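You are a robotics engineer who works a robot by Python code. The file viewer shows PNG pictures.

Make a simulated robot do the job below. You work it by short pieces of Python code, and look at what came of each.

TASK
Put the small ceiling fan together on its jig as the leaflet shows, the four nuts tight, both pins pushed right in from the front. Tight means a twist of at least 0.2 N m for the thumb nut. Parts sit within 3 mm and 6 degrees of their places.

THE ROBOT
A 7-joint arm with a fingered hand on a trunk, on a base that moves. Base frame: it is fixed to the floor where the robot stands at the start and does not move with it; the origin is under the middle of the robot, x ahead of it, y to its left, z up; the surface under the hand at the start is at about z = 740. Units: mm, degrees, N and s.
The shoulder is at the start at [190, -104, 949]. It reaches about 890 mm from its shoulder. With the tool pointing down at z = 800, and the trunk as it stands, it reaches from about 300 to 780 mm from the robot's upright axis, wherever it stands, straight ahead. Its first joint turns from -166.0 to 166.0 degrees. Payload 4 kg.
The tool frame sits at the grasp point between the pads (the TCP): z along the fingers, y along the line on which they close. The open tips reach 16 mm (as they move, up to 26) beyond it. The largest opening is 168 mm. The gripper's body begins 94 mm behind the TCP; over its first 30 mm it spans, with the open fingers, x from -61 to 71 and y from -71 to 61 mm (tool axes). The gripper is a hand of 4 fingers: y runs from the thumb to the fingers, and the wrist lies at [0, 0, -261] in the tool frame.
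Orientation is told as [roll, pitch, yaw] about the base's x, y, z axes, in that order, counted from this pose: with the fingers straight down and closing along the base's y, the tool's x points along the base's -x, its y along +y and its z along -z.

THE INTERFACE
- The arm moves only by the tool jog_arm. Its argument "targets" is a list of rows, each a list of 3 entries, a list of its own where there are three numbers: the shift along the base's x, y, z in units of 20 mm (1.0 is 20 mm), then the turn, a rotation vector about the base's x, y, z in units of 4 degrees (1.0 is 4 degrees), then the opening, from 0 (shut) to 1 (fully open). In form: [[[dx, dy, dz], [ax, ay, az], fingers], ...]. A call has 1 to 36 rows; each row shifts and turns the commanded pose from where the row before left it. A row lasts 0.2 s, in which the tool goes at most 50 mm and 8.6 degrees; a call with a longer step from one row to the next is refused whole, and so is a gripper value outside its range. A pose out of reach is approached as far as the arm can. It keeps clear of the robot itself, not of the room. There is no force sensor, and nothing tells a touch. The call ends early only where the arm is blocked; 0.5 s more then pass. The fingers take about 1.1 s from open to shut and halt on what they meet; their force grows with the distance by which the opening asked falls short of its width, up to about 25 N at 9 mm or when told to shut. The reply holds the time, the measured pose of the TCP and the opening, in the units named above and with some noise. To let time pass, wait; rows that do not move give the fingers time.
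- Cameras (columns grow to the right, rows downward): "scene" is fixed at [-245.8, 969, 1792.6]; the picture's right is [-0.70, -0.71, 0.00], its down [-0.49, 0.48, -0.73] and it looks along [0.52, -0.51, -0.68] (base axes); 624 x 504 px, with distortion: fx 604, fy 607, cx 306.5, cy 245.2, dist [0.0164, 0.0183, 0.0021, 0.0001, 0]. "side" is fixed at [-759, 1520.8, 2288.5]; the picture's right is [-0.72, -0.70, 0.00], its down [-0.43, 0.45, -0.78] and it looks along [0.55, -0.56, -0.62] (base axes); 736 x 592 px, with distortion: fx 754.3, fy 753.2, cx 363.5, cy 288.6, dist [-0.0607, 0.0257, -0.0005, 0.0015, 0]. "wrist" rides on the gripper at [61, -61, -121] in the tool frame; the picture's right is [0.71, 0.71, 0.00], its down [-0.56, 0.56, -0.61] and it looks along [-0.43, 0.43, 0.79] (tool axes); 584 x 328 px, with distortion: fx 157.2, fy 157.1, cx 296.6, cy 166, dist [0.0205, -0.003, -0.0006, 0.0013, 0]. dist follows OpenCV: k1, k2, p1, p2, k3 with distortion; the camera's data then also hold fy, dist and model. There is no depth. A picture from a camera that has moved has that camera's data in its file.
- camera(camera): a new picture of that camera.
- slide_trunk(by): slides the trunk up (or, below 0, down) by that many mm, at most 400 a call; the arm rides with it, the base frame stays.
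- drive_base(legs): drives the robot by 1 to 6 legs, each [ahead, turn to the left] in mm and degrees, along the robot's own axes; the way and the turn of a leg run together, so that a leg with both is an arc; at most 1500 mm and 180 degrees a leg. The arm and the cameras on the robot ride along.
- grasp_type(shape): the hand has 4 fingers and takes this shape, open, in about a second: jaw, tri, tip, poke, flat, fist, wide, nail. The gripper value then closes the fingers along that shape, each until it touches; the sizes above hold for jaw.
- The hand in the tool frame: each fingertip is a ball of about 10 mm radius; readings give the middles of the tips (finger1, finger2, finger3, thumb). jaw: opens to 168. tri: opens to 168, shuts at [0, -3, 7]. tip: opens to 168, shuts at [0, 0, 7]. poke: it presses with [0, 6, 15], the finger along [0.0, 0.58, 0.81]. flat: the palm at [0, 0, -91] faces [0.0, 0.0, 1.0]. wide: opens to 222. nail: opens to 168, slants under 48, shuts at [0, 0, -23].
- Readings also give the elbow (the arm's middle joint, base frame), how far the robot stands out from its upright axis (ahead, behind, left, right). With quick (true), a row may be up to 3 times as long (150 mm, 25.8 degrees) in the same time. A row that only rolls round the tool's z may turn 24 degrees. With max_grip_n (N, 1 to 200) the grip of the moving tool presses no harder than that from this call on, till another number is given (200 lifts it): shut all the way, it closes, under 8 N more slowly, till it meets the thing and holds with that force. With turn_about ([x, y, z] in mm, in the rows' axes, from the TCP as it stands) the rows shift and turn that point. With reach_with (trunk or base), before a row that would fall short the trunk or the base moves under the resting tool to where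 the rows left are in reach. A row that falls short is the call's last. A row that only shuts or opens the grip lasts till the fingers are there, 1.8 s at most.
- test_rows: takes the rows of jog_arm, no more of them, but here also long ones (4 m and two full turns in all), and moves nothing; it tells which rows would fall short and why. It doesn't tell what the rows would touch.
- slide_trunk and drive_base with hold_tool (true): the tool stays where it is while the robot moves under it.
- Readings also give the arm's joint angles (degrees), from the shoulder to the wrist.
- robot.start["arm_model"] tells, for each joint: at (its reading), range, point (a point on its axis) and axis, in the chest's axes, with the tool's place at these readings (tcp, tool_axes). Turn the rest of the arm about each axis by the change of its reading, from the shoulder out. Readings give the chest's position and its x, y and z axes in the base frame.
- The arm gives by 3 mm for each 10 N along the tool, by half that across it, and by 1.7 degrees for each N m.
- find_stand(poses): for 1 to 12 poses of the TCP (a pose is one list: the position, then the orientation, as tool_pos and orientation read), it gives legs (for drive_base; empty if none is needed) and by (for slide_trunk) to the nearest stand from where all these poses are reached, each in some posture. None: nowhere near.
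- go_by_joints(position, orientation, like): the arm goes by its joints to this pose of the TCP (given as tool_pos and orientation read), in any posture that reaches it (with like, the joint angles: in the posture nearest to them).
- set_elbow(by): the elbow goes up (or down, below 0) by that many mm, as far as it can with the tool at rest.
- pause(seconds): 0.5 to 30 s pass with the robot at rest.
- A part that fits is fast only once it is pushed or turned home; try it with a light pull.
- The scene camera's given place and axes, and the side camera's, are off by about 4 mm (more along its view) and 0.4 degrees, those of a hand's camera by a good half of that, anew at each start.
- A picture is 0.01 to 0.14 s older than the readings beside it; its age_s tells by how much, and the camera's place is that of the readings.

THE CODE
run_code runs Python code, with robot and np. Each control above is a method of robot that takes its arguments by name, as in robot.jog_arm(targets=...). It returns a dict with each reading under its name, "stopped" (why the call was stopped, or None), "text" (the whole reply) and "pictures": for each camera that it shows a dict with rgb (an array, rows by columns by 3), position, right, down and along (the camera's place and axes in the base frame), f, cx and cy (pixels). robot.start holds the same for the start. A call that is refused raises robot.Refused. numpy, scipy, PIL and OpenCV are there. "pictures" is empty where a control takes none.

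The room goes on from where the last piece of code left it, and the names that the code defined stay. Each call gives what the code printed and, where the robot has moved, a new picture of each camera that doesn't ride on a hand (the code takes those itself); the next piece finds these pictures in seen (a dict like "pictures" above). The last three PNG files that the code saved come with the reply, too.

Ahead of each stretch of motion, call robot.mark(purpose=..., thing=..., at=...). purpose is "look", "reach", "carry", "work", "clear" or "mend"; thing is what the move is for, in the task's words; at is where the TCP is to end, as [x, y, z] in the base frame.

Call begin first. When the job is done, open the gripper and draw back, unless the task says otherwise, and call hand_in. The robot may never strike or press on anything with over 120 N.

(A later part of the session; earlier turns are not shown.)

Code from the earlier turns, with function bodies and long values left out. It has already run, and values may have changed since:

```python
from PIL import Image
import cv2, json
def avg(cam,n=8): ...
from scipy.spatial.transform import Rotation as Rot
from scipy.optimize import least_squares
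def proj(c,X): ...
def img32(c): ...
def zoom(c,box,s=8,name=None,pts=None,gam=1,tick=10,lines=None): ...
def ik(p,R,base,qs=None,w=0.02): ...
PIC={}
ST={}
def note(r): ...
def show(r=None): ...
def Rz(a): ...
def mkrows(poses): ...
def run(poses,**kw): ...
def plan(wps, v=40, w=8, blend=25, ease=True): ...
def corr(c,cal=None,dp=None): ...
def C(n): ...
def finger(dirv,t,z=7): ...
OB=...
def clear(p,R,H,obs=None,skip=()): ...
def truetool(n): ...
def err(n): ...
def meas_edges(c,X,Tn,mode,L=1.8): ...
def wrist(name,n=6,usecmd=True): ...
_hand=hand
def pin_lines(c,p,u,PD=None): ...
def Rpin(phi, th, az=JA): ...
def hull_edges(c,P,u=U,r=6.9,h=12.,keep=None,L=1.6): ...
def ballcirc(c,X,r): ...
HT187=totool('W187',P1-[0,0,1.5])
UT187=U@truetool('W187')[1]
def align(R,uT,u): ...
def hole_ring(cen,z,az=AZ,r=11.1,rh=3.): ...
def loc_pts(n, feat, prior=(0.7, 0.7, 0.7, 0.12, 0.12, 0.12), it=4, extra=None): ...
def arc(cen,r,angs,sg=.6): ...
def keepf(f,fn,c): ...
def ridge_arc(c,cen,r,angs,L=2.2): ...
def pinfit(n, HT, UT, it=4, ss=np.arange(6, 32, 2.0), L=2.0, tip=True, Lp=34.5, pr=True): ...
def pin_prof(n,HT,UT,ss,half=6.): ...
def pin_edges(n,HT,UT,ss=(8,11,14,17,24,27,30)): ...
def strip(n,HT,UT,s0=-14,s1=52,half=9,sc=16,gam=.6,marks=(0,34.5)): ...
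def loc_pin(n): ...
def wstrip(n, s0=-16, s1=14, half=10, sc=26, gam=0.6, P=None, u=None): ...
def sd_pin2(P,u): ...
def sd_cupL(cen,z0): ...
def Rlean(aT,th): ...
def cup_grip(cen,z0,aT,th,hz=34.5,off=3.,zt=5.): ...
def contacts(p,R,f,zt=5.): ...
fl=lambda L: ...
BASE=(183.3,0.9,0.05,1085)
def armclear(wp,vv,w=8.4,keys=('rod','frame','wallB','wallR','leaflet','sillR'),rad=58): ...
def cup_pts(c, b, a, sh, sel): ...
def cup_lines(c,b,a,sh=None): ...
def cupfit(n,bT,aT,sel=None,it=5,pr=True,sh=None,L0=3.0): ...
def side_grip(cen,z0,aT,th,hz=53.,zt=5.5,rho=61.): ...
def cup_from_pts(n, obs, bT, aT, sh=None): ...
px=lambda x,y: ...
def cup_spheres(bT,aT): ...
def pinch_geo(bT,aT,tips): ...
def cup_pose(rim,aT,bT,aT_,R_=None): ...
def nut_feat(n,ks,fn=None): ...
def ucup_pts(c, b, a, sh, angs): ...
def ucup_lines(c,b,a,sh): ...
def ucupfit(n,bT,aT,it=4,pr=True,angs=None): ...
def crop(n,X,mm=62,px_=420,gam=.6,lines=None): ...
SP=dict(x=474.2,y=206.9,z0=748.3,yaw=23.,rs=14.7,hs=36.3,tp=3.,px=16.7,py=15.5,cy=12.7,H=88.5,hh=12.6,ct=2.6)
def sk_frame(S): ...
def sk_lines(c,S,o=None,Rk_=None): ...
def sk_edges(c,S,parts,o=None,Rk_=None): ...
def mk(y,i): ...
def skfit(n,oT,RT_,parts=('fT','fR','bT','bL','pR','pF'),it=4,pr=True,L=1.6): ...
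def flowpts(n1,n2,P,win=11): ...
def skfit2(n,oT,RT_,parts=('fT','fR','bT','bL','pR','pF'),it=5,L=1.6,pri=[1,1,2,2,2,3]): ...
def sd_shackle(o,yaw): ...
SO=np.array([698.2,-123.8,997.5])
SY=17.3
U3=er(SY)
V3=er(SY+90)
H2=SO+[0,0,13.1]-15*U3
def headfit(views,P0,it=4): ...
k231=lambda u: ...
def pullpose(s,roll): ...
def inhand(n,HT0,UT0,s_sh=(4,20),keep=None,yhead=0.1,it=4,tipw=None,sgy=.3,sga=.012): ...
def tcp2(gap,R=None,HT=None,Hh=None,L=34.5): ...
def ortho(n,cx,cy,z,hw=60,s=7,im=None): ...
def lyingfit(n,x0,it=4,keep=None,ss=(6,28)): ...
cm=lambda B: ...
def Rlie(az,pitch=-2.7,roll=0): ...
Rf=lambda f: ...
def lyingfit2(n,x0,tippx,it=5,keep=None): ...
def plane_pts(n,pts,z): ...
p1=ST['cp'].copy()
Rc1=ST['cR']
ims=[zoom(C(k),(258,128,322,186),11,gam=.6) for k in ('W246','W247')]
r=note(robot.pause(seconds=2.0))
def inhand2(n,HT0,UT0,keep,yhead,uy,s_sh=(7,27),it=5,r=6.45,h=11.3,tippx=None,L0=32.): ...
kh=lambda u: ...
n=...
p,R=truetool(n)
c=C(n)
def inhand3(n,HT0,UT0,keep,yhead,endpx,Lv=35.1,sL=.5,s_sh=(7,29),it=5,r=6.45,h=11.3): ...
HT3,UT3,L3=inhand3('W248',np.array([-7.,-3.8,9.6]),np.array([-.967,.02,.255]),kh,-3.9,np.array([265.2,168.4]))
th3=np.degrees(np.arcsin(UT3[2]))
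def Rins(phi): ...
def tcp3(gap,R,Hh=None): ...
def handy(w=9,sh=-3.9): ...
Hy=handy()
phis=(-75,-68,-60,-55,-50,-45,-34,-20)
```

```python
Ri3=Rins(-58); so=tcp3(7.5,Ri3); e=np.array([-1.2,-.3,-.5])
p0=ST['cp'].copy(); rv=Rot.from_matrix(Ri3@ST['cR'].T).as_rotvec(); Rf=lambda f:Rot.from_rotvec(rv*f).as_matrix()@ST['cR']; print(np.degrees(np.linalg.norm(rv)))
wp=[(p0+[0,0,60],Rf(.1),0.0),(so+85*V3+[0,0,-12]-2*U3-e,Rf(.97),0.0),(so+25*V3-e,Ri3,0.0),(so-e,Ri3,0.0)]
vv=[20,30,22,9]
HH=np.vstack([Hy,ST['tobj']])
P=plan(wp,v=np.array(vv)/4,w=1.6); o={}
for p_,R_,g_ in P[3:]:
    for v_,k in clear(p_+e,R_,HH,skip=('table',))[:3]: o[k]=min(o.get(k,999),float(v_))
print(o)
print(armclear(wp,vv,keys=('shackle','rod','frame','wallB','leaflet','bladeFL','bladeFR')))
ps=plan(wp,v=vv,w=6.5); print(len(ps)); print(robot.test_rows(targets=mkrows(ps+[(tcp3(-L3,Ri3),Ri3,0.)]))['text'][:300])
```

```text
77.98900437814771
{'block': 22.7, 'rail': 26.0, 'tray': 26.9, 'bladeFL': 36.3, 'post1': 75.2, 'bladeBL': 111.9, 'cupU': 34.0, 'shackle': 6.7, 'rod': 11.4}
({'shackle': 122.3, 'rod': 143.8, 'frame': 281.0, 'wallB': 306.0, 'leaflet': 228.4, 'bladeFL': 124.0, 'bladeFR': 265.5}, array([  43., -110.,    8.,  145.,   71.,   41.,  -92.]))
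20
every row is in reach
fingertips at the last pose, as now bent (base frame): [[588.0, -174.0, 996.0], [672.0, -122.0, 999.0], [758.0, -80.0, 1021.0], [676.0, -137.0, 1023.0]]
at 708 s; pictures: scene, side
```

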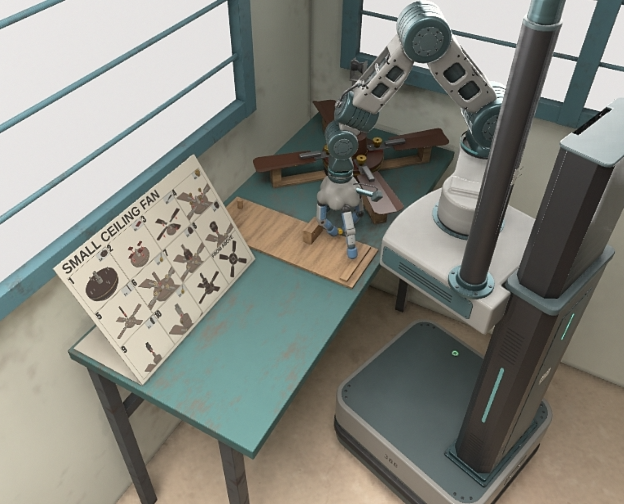

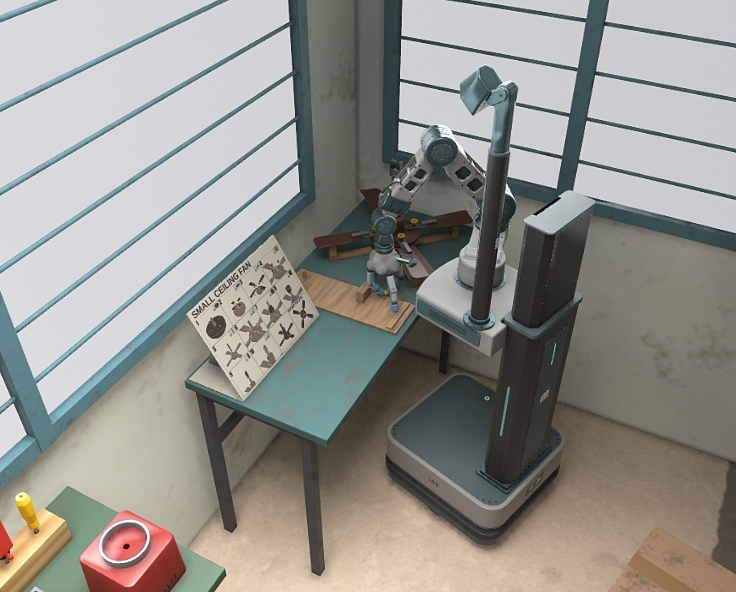

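```python
robot.mark(purpose='carry',thing='second pin',at=tcp3(-L3+3.5,Ri3).tolist())
r=run(ps,max_grip_n=6); show(r)
wrist('W249',12); n='W249'; c=C(n); print(err(n))
zoom(c,(0,0,584,328),2,'b.png',gam=.6,tick=50);
p,R=truetool(n); PD3=dict(r=6.45,h=11.3,rs=2.4,L=L3)
a=zoom(c,(225,130,315,205),9,gam=.6); b=zoom(c,(225,130,315,205),9,gam=.6,lines=pin_lines(c,p+R@HT3,R@UT3,PD3)+sk_lines(c,SP,SO,Rz(SY)))
Image.fromarray(np.hstack([a,b])).save('a.png')
```

```text
t 712.7 pos [632.7, -136.8, 1011.8] ori [-58.8, -7.7, 28.8] w 10.6 stop None
   q [52.6, -117.2, 12.3, 138.8, 72.2, 39.6, -94.6] tips [[98.4, 0.0, 4.8], [-0.4, 10.0, 6.0], [-97.8, -0.6, 4.7], [-0.2, -16.9, 5.1]] trunk [-569.0, 21.0]
   cmd [ 633.7  -134.78 1012.13] [-58.73  -7.16  28.61] meas-cmd [-1.   -2.02 -0.33]
[-0.62 -0.87 -0.22]
at 713 s; pictures: scene, side, b.png, a.png
```

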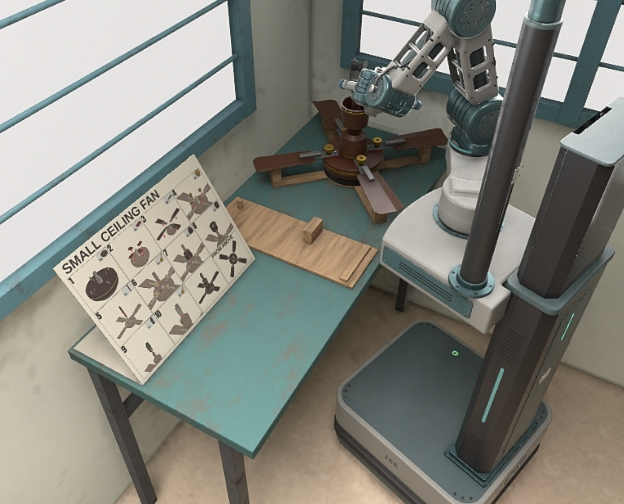

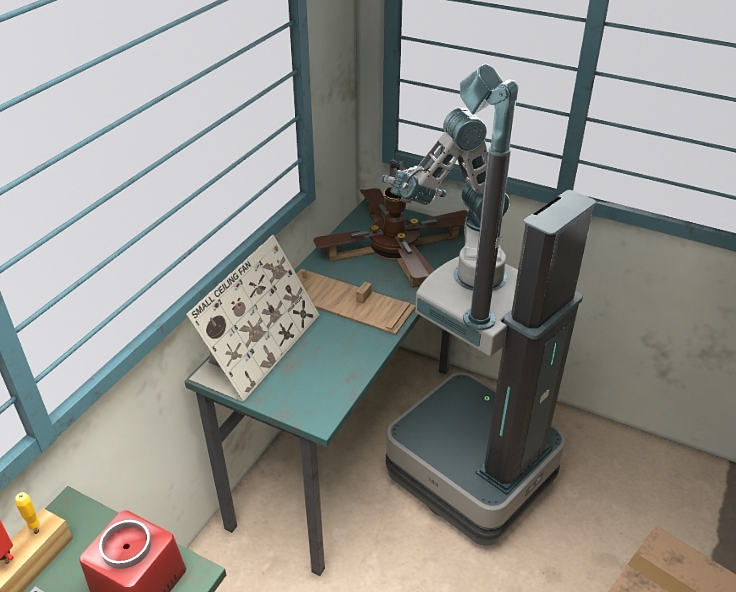

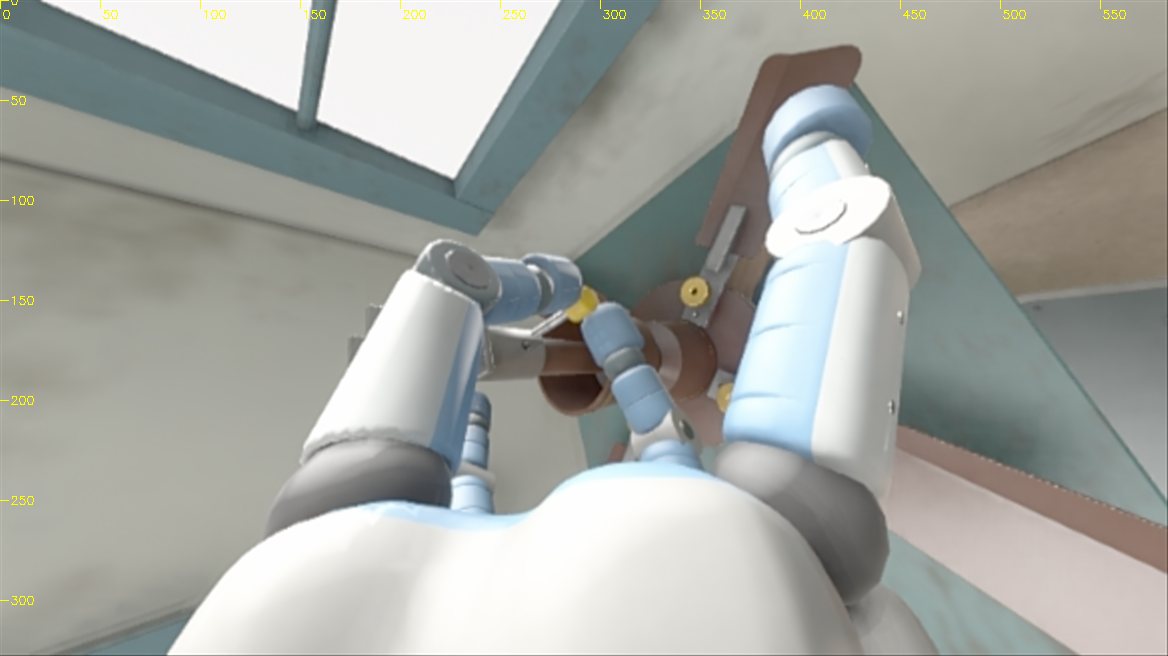

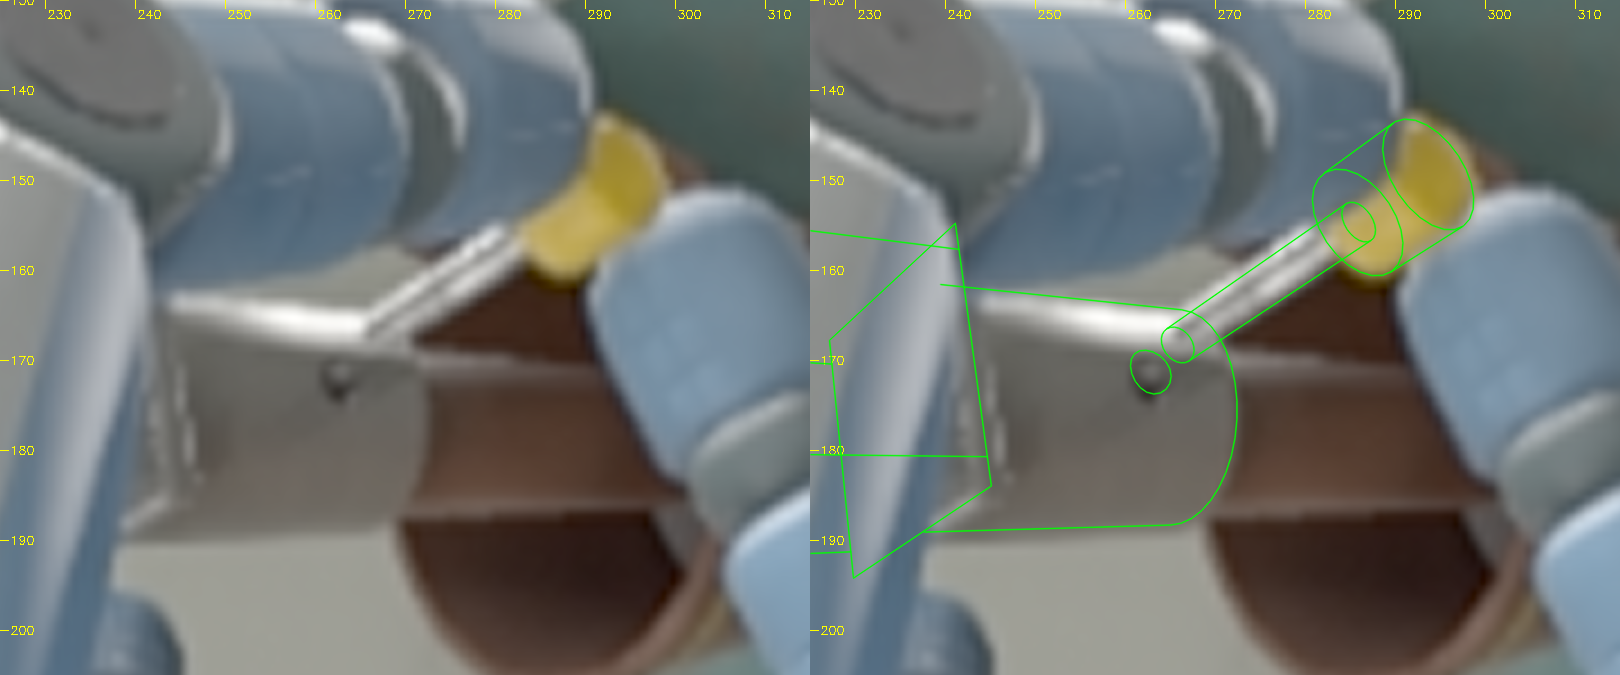

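```python
n='W249'; wrist('W250',24); n='W250'
loc_pts(n,nut_feat(n,['FR'])+nut_feat(n,['FL'],lambda u:u[:,0]<363))
c=C(n); p,R=truetool(n)
def unwrap(n,z,az=SY,r=15.,ar=32,hs=8,s=30,gam=.7,cen=SO):
    c=C(n); A=np.radians(az+180+np.arange(-ar,ar,57.3/r/s)); Zz=np.arange(z+hs,z-hs,-1/s); AA,ZZ=np.meshgrid(A,Zz)
    W=np.stack([cen[0]+r*np.cos(AA),cen[1]+r*np.sin(AA),ZZ],-1); uv=proj(c,W).astype(np.float32); im=cv2.remap(img32(c),uv[...,0],uv[...,1],cv2.INTER_CUBIC)
    m=np.median(im); im=np.clip(128+(im-m)*2.2,0,255).astype(np.uint8).copy(); h,w=im.shape[:2]; cv2.circle(im,(w//2,h//2),int(3*s),(0,255,0),1); cv2.putText(im,n,(10,14),0,.5,(0,255,255),1); return im
Image.fromarray(np.hstack([unwrap(k,H2[2]) for k in ('W250','W229','W230')])).save('a.png')
Image.fromarray(np.vstack([strip(n,HT3,UT3,s1=52,sc=20),strip('W248',HT3,UT3,s1=52,sc=20)])).save('b.png')
zoom(c,(235,150,290,195),18,'c.png',gam=.6,lines=pin_lines(c,p+R@HT3,R@UT3,PD3)+sk_lines(c,SP,SO,Rz(SY)))
d=p+R@(HT3+L3*UT3)-H2; print('tip-hole',round(d@U3,2),round(d@V3,2),round(d[2],2),'dir',(R@UT3)@V3,(R@UT3)[2]); d=c['position']-H2; print('cam',d@U3,d@V3,d[2])
```

```text
W250 dp [ 0.18 -1.17 -0.28  0.18  0.01 -0.04] res [(-0.21, 0.14), (-0.24, 0.35)] err [-0.41 -2.31 -0.4 ]
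tip-hole -7.31 -2.01 0.41 dir 0.003469840031490895 0.006790154644968998
cam -138.48366200419224 61.092569087308334 103.02106055166985
at 713 s; pictures: a.png, b.png, c.png
```

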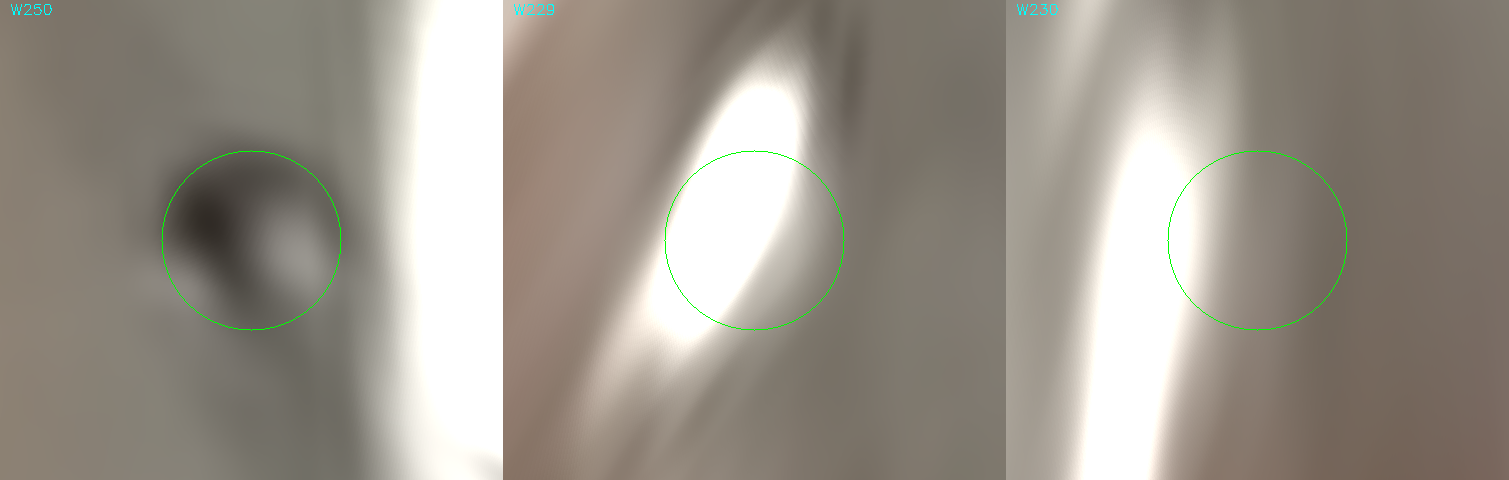

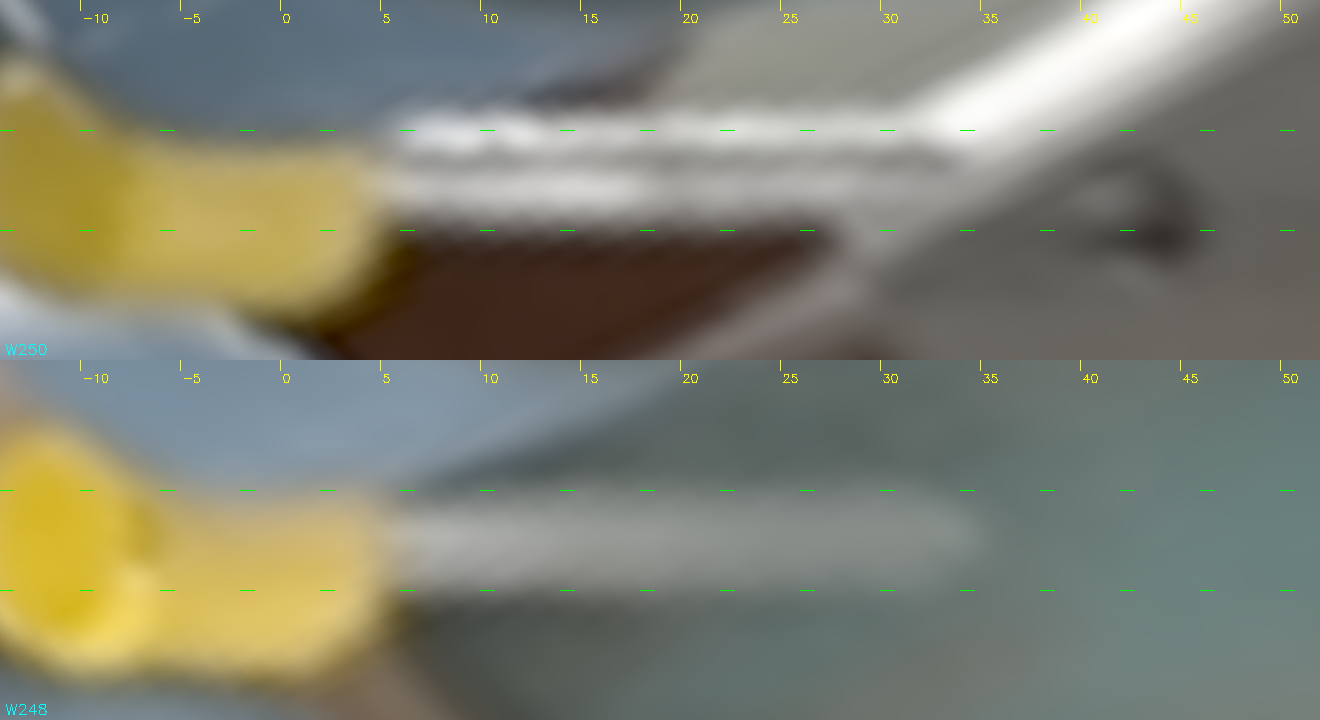

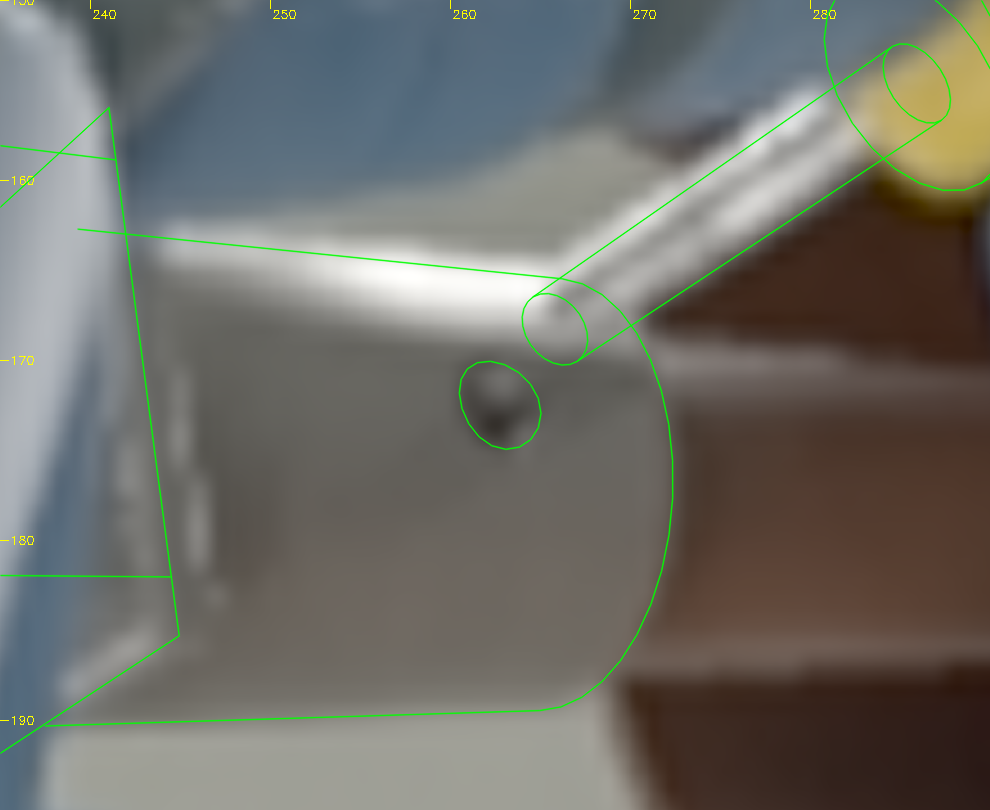

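```python
H2=H2+[0,0,.35]
Ri_c=ST['cR'].copy(); p0=ST['cp'].copy(); d=4.6*U3+2.2*V3+np.array([0,0,-.25])
r=run([(p0+1.5*U3+1.5*V3,Ri_c,0.0),(p0+3.4*U3+2.2*V3+[0,0,-.2],Ri_c,0.0),(p0+d,Ri_c,0.0)],max_grip_n=6); show(r)
def loc2(n,HT=None,UT=None):
    loc_pts(n,nut_feat(n,['FR'])+nut_feat(n,['FL'],lambda u:u[:,0]<363)); p,R=truetool(n)
    d=p+R@(HT3+L3*UT3)-H2; print('tip-hole',round(d@U3,2),round(d@V3,2),round(d[2],2))
wrist('W251',20); n='W251'; loc2(n); c=C(n); p,R=truetool(n)
SO2=SO+[0,0,.35]
Image.fromarray(np.vstack([strip(n,HT3,UT3,s1=52,sc=20),strip('W250',HT3,UT3,s1=52,sc=20)])).save('b.png')
Image.fromarray(np.hstack([zoom(c,(245,150,290,195),18,gam=.6),zoom(c,(245,150,290,195),18,gam=.6,lines=pin_lines(c,p+R@HT3,R@UT3,PD3)+sk_lines(c,SP,SO2,Rz(SY)))])).save('c.png')
```

```text
t 713.5 pos [635.6, -131.8, 1013.0] ori [-58.8, -7.7, 28.8] w 9.6 stop None
   q [51.8, -116.4, 12.9, 138.0, 72.3, 39.7, -94.9] tips [[98.4, 0.0, 4.8], [-0.4, 10.0, 6.0], [-97.8, -0.6, 4.7], [-0.2, -16.9, 5.1]] trunk [-569.0, 21.0]
   cmd [ 637.44 -131.31 1011.88] [-58.73  -7.16  28.61] meas-cmd [-1.84 -0.49  1.12]
W251 dp [-0.35 -1.22 -0.14  0.22 -0.06 -0.02] res [(-0.28, 0.16), (-0.39, 0.34)] err [-0.84 -1.49  0.32]
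tip-hole -2.87 1.13 0.49
at 714 s; pictures: scene, side, b.png, c.png
```

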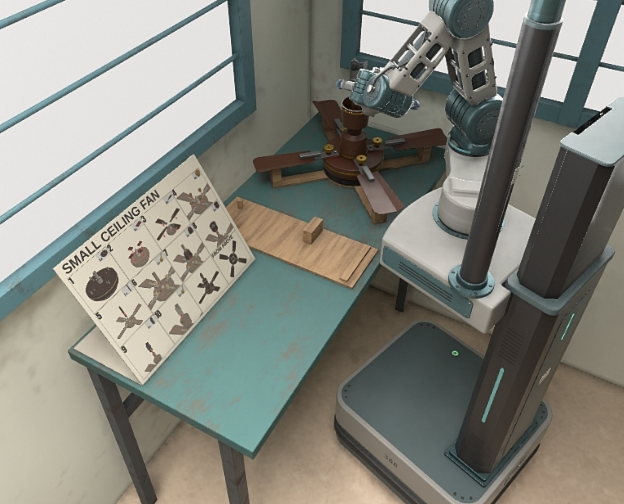

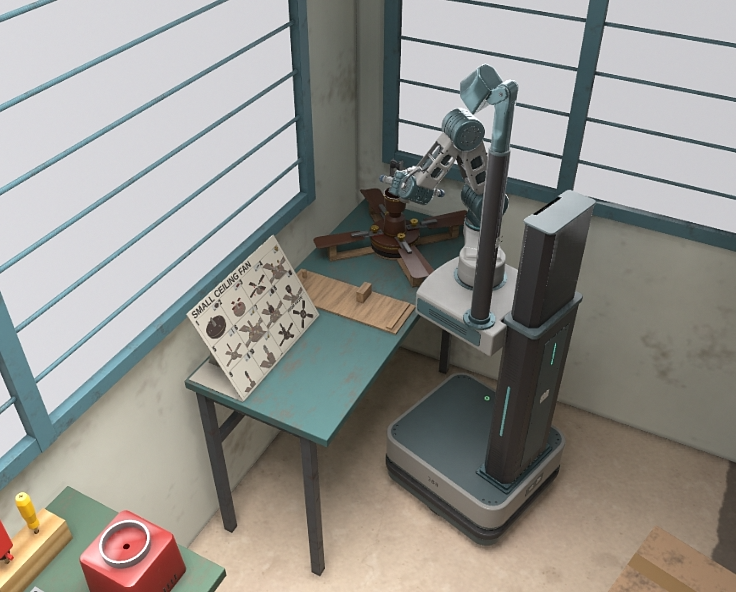

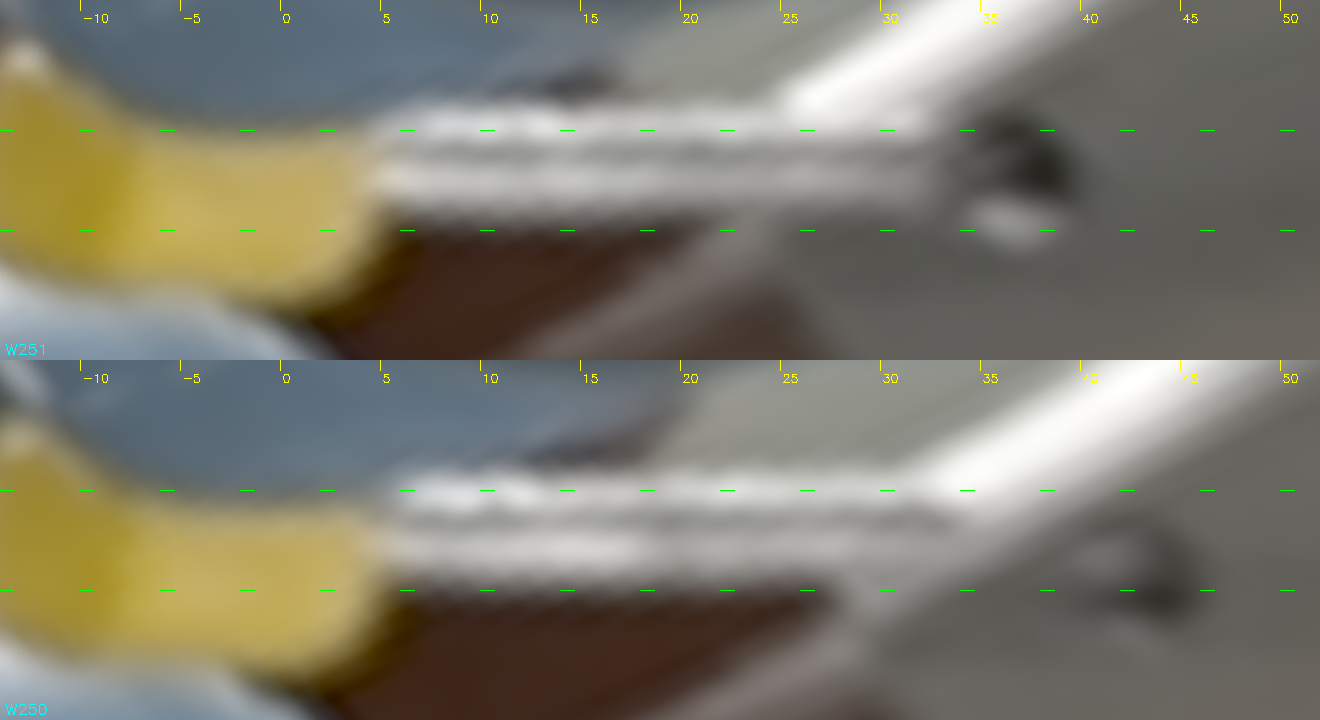

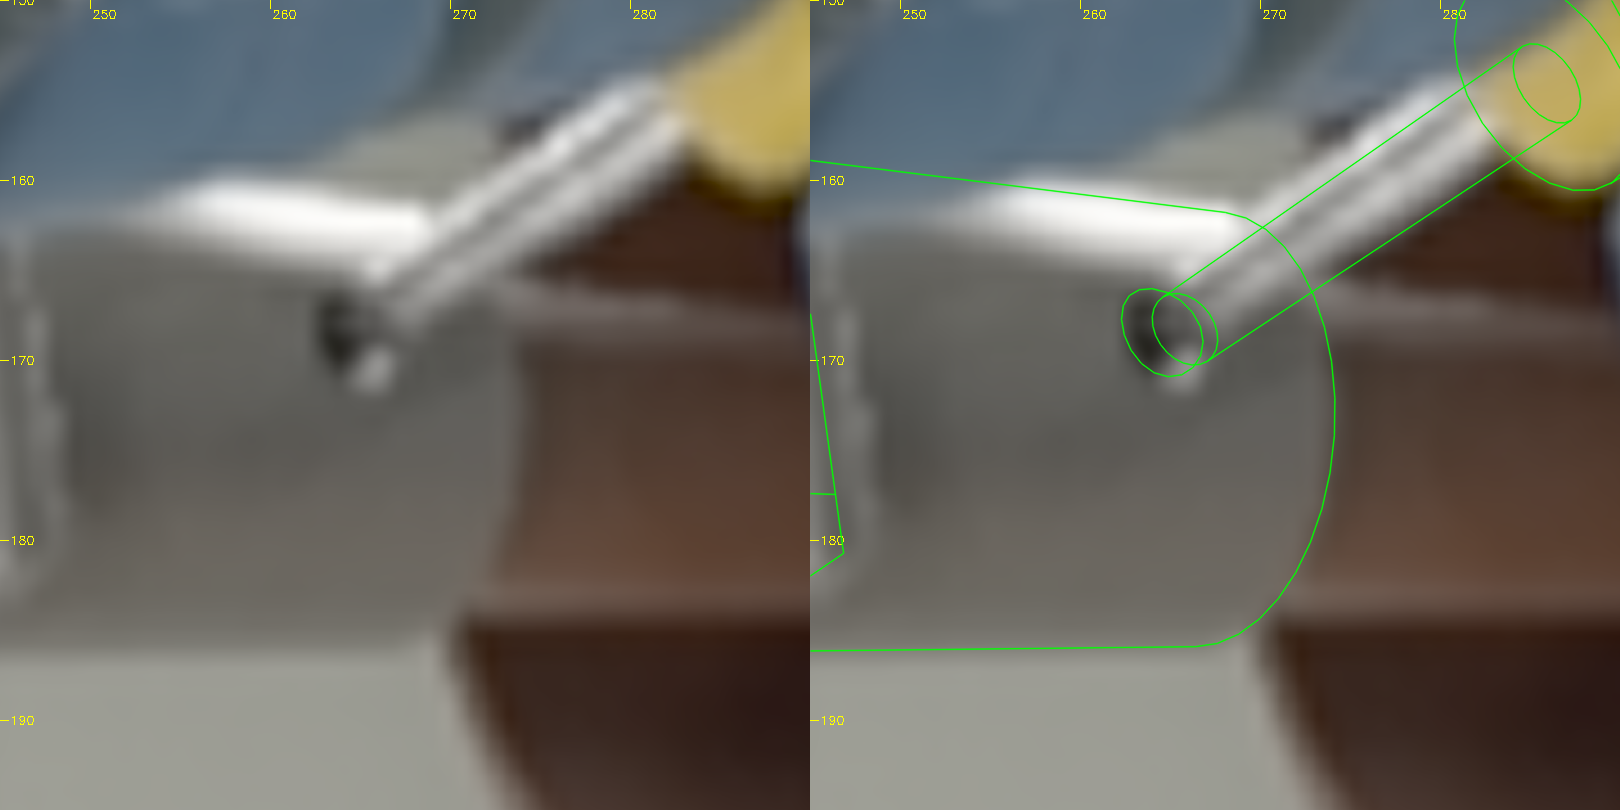

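```python
ims=[zoom(C(k),(272,132,316,172),13,gam=.6) for k in ('W248','W250','W251')]
Image.fromarray(np.hstack(ims)).save('a.png')
pts=[[294,149],[287,158],[277,160],[304,153],[292,166],[289,138],[274,145],[262,135],[310,178]]
print(flowpts('W250','W251',pts,win=7).round(2)); print(flowpts('W249','W250',pts,win=7).round(2))
def yel(n):
    im=img32(C(n))[138:166,278:303]; y=np.clip(((im[...,0]+im[...,1])/2-im[...,2])/(im[...,:2].mean(2)+10),0,None); w=np.clip((y-.25)/.25,0,1); yy,xx=np.mgrid[138:166,278:303]; return np.round([(w*xx).sum()/w.sum(),(w*yy).sum()/w.sum(),w.sum()],2)
for k in ('W247','W248','W249','W250','W251'): print(k,yel(k),PIC[k]['r']['grip_width'])
p,R=truetool('W251'); c=C('W251'); P=p+R@(HT3-5*UT3)
for nm,a in (('x',0),('y',1),('z',2)): print(nm,(proj(c,P+R[:,a])-proj(c,P)).round(2))
```

```text
[[-0.2  -0.08]
 [-0.39 -0.46]
 [ 0.02 -0.56]
 [-0.55 -0.63]
 [-0.42 -0.35]
 [-0.42 -0.53]
 [-0.19 -0.78]
 [-0.31 -0.46]
 [-0.92 -0.14]]
[[-0.1  -0.09]
 [ 0.01  0.03]
 [-0.03  0.03]
 [ 0.09 -0.01]
 [-0.    0.06]
 [ 0.03  0.07]
 [ 0.01  0.08]
 [-0.05  0.01]
 [ 0.13 -0.06]]
W247 [291.95 152.4  201.46] 11.9
W248 [291.91 152.45 203.05] 11.9
W249 [290.33 154.43 193.08] 10.6
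W250 [290.31 154.44 193.07] 10.6
W251 [290.22 153.66 199.1 ] 9.6
x [ 0.72 -0.62]
y [0.75 0.62]
z [ 0.03 -0.57]
at 714 s; pictures: a.png
```

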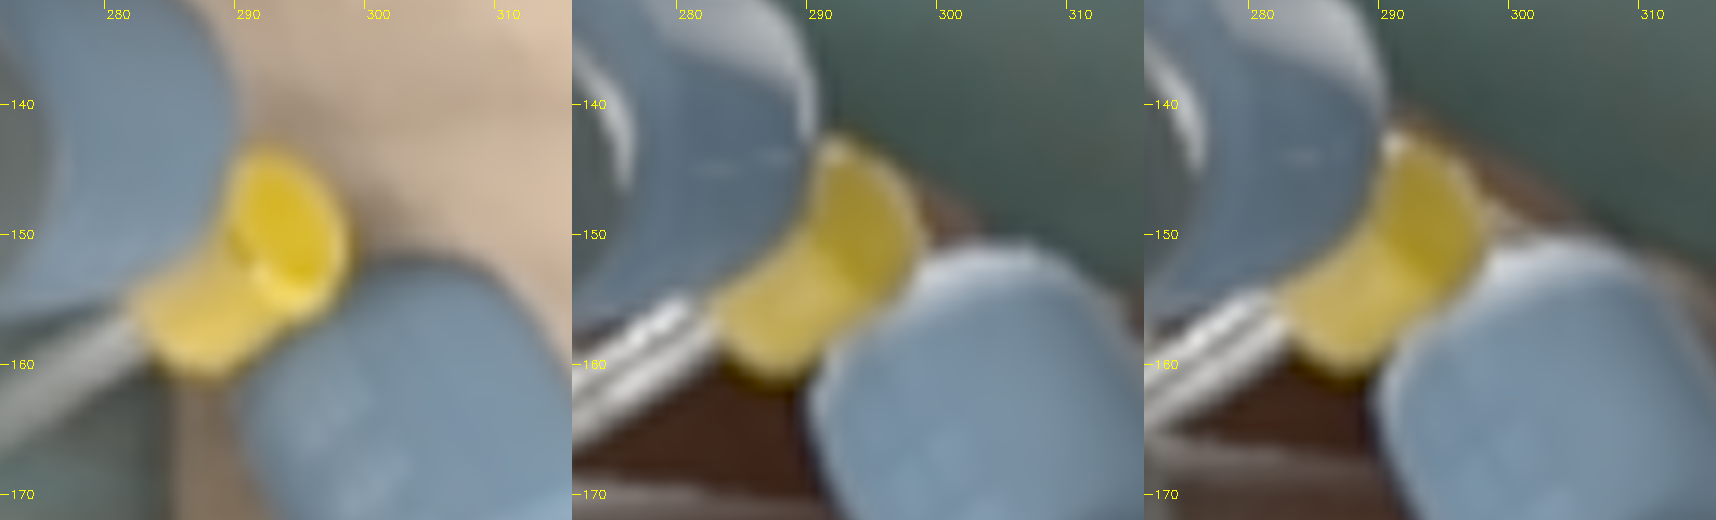

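```python
HT3=HT3+[0,-.7,0]
robot.mark(purpose='work',thing='second pin',at=tcp3(-L3+3.5,Ri3).tolist())
p0=ST['cp'].copy(); d=-.3*V3+np.array([0,0,-1.0])
r=run([(p0+1.0*U3+d*.8,Ri_c,0.0)]+[(p0+s*U3+d,Ri_c,0.0) for s in (2.3,3.8,5.3,6.8,8.3,9.8,11)],max_grip_n=6); show(r)
wrist('W252',16); n='W252'; loc2(n); c=C(n); p,R=truetool(n)
Image.fromarray(np.vstack([strip(n,HT3,UT3,s1=52,sc=20),strip('W251',HT3,UT3,s1=52,sc=20)])).save('b.png')
Image.fromarray(np.hstack([zoom(c,(245,140,305,195),14,gam=.6),zoom(c,(245,140,305,195),14,gam=.6,lines=pin_lines(c,p+R@HT3,R@UT3,PD3)+sk_lines(c,SP,SO2,Rz(SY)))])).save('c.png')
print(flowpts('W251','W252',[[294,149],[287,158],[304,153],[289,138]],win=7).round(2))
```

```text
t 715.6 pos [646.5, -128.7, 1011.3] ori [-58.8, -7.7, 28.8] w 7.3 stop None
   q [50.8, -113.6, 14.3, 136.3, 72.1, 38.3, -95.8] tips [[98.4, 0.0, 4.8], [0.3, 3.5, 2.9], [-97.8, -0.6, 4.7], [-0.3, -13.8, 5.0]] trunk [-569.0, 21.0]
   cmd [ 648.03 -128.33 1010.88] [-58.73  -7.16  28.61] meas-cmd [-1.53 -0.37  0.42]
numpy/_core/fromnumeric.py:3860: RuntimeWarning: Mean of empty slice.
  return _methods._mean(a, axis=axis, dtype=dtype,
numpy/_core/_methods.py:144: RuntimeWarning: invalid value encountered in scalar divide
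  ret = ret.dtype.type(ret / rcount)
numpy/_core/_methods.py:222: RuntimeWarning: Degrees of freedom <= 0 for slice
  ret = _var(a, axis=axis, dtype=dtype, out=out, ddof=ddof,
numpy/_core/_methods.py:180: RuntimeWarning: invalid value encountered in divide
  arrmean = um.true_divide(arrmean, div, out=arrmean,
numpy/_core/_methods.py:214: RuntimeWarning: invalid value encountered in scalar divide
  ret = ret.dtype.type(ret / rcount)
W252 dp [-0.01 -1.59 -0.02  0.12 -0.01  0.04] res [(-0.23, 0.12), (nan, nan)] err [-0.9  -1.51 -0.15]
tip-hole 8.05 0.38 -0.32
[[  0.12  16.55]
 [-34.43  -5.79]
 [ -2.41  -2.51]
 [  7.8    6.72]]
at 716 s; pictures: scene, side, b.png, c.png
```

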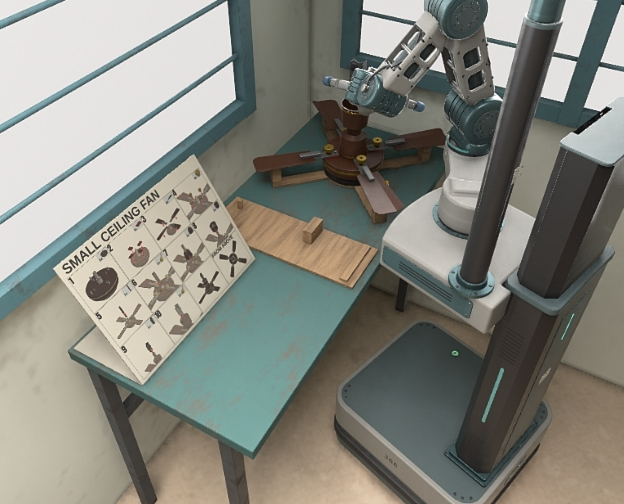

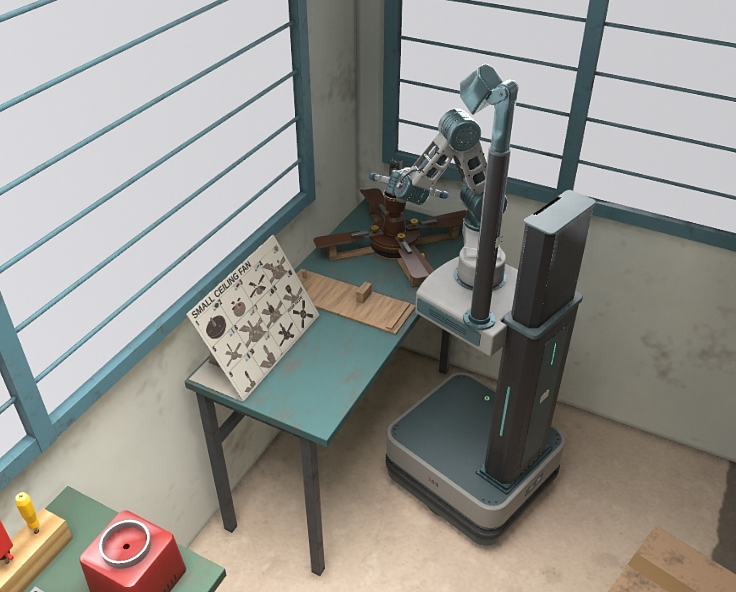

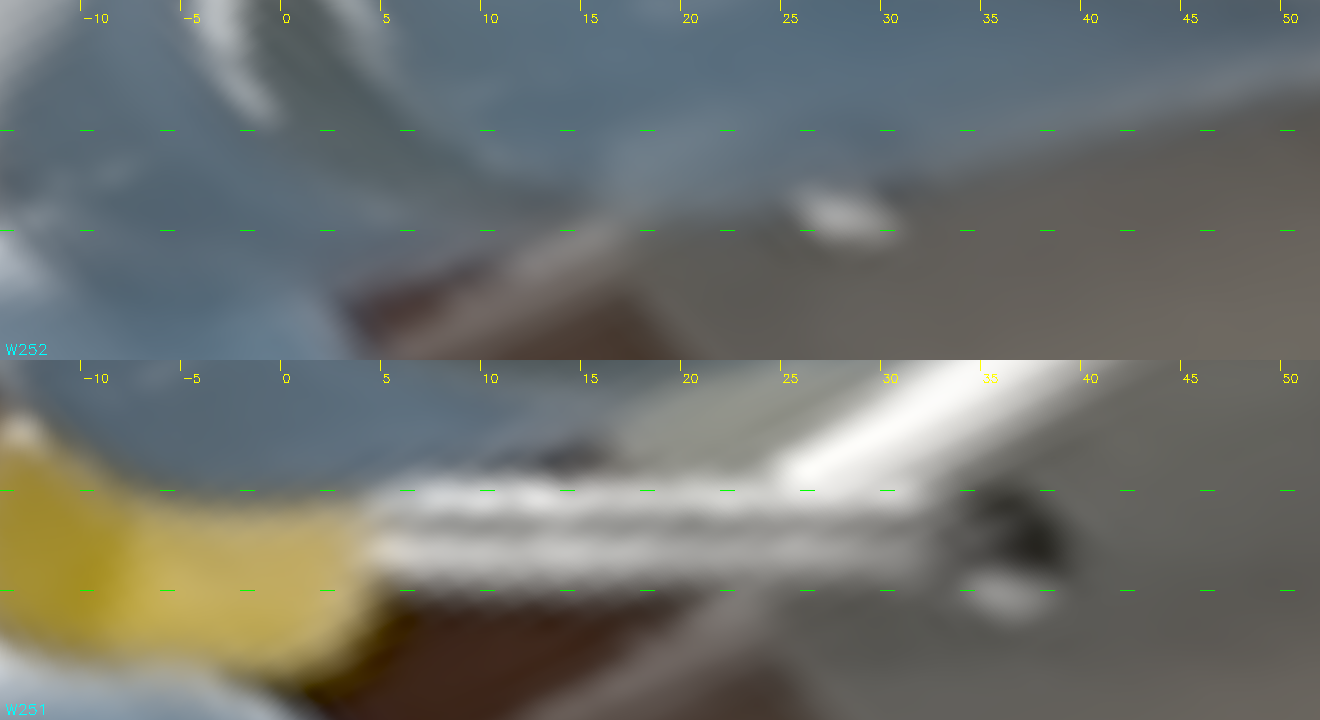

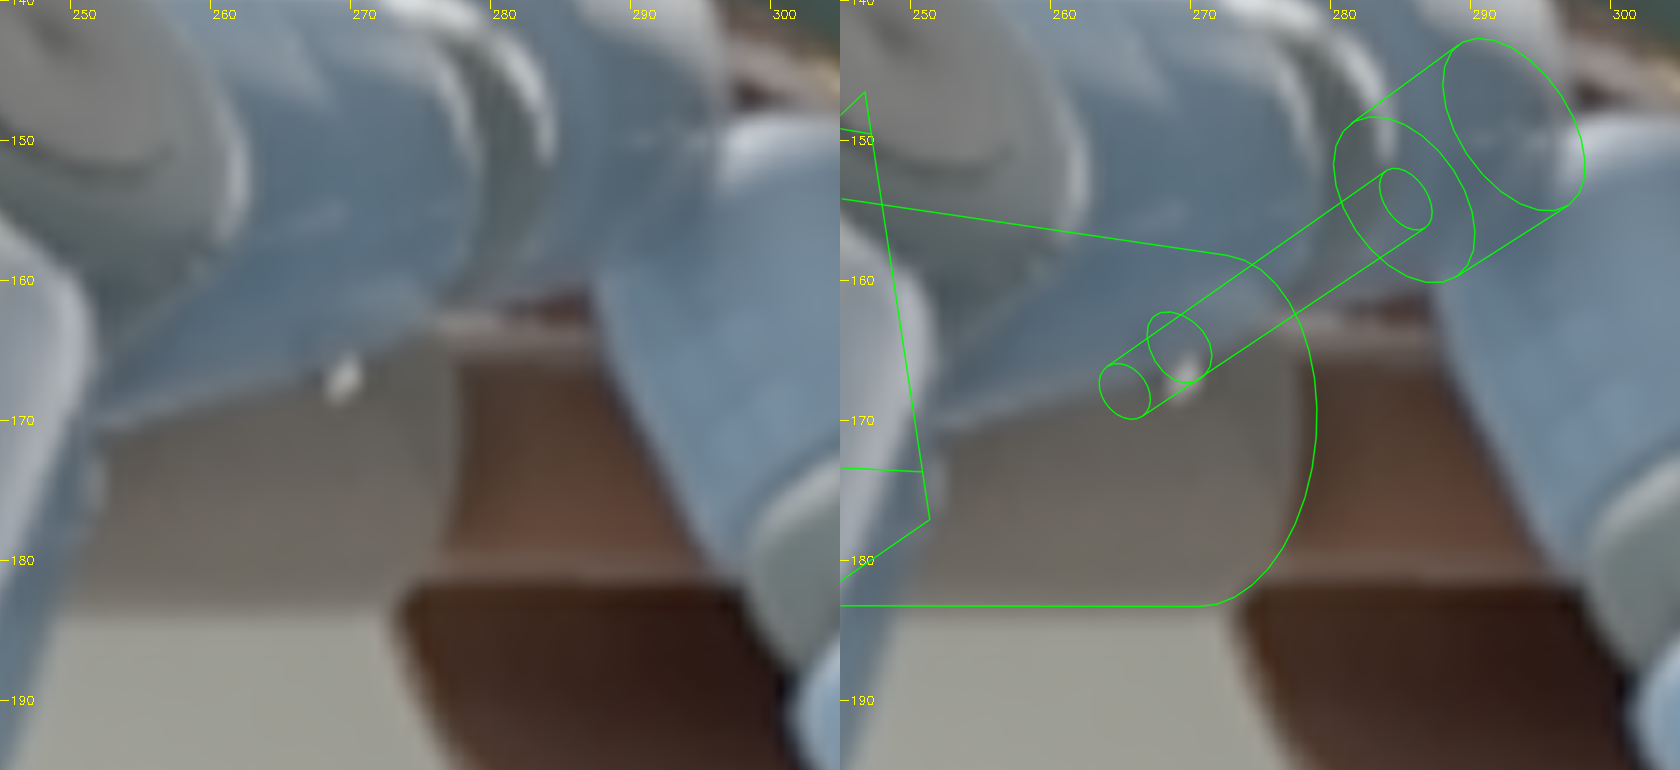

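```python
wrist('W253',16); c=C('W253')
zoom(c,(150,20,450,260),5,'a.png',gam=.6,tick=25)
PIC['S253']=avg('scene',24); PIC['D253']=avg('side',24)
def dif(n,m,box,s):
    a=img32(PIC[n]); b=img32(PIC[m]); 
    return zoom(corr(PIC[n]),box,s,gam=.8,tick=20)
Image.fromarray(dif('S253','S229',(230,40,470,300),5)).save('b.png')
Image.fromarray(dif('D253','D228',(290,140,490,350),6)).save('c.png')
```

```text
at 716 s; pictures: a.png, b.png, c.png
```

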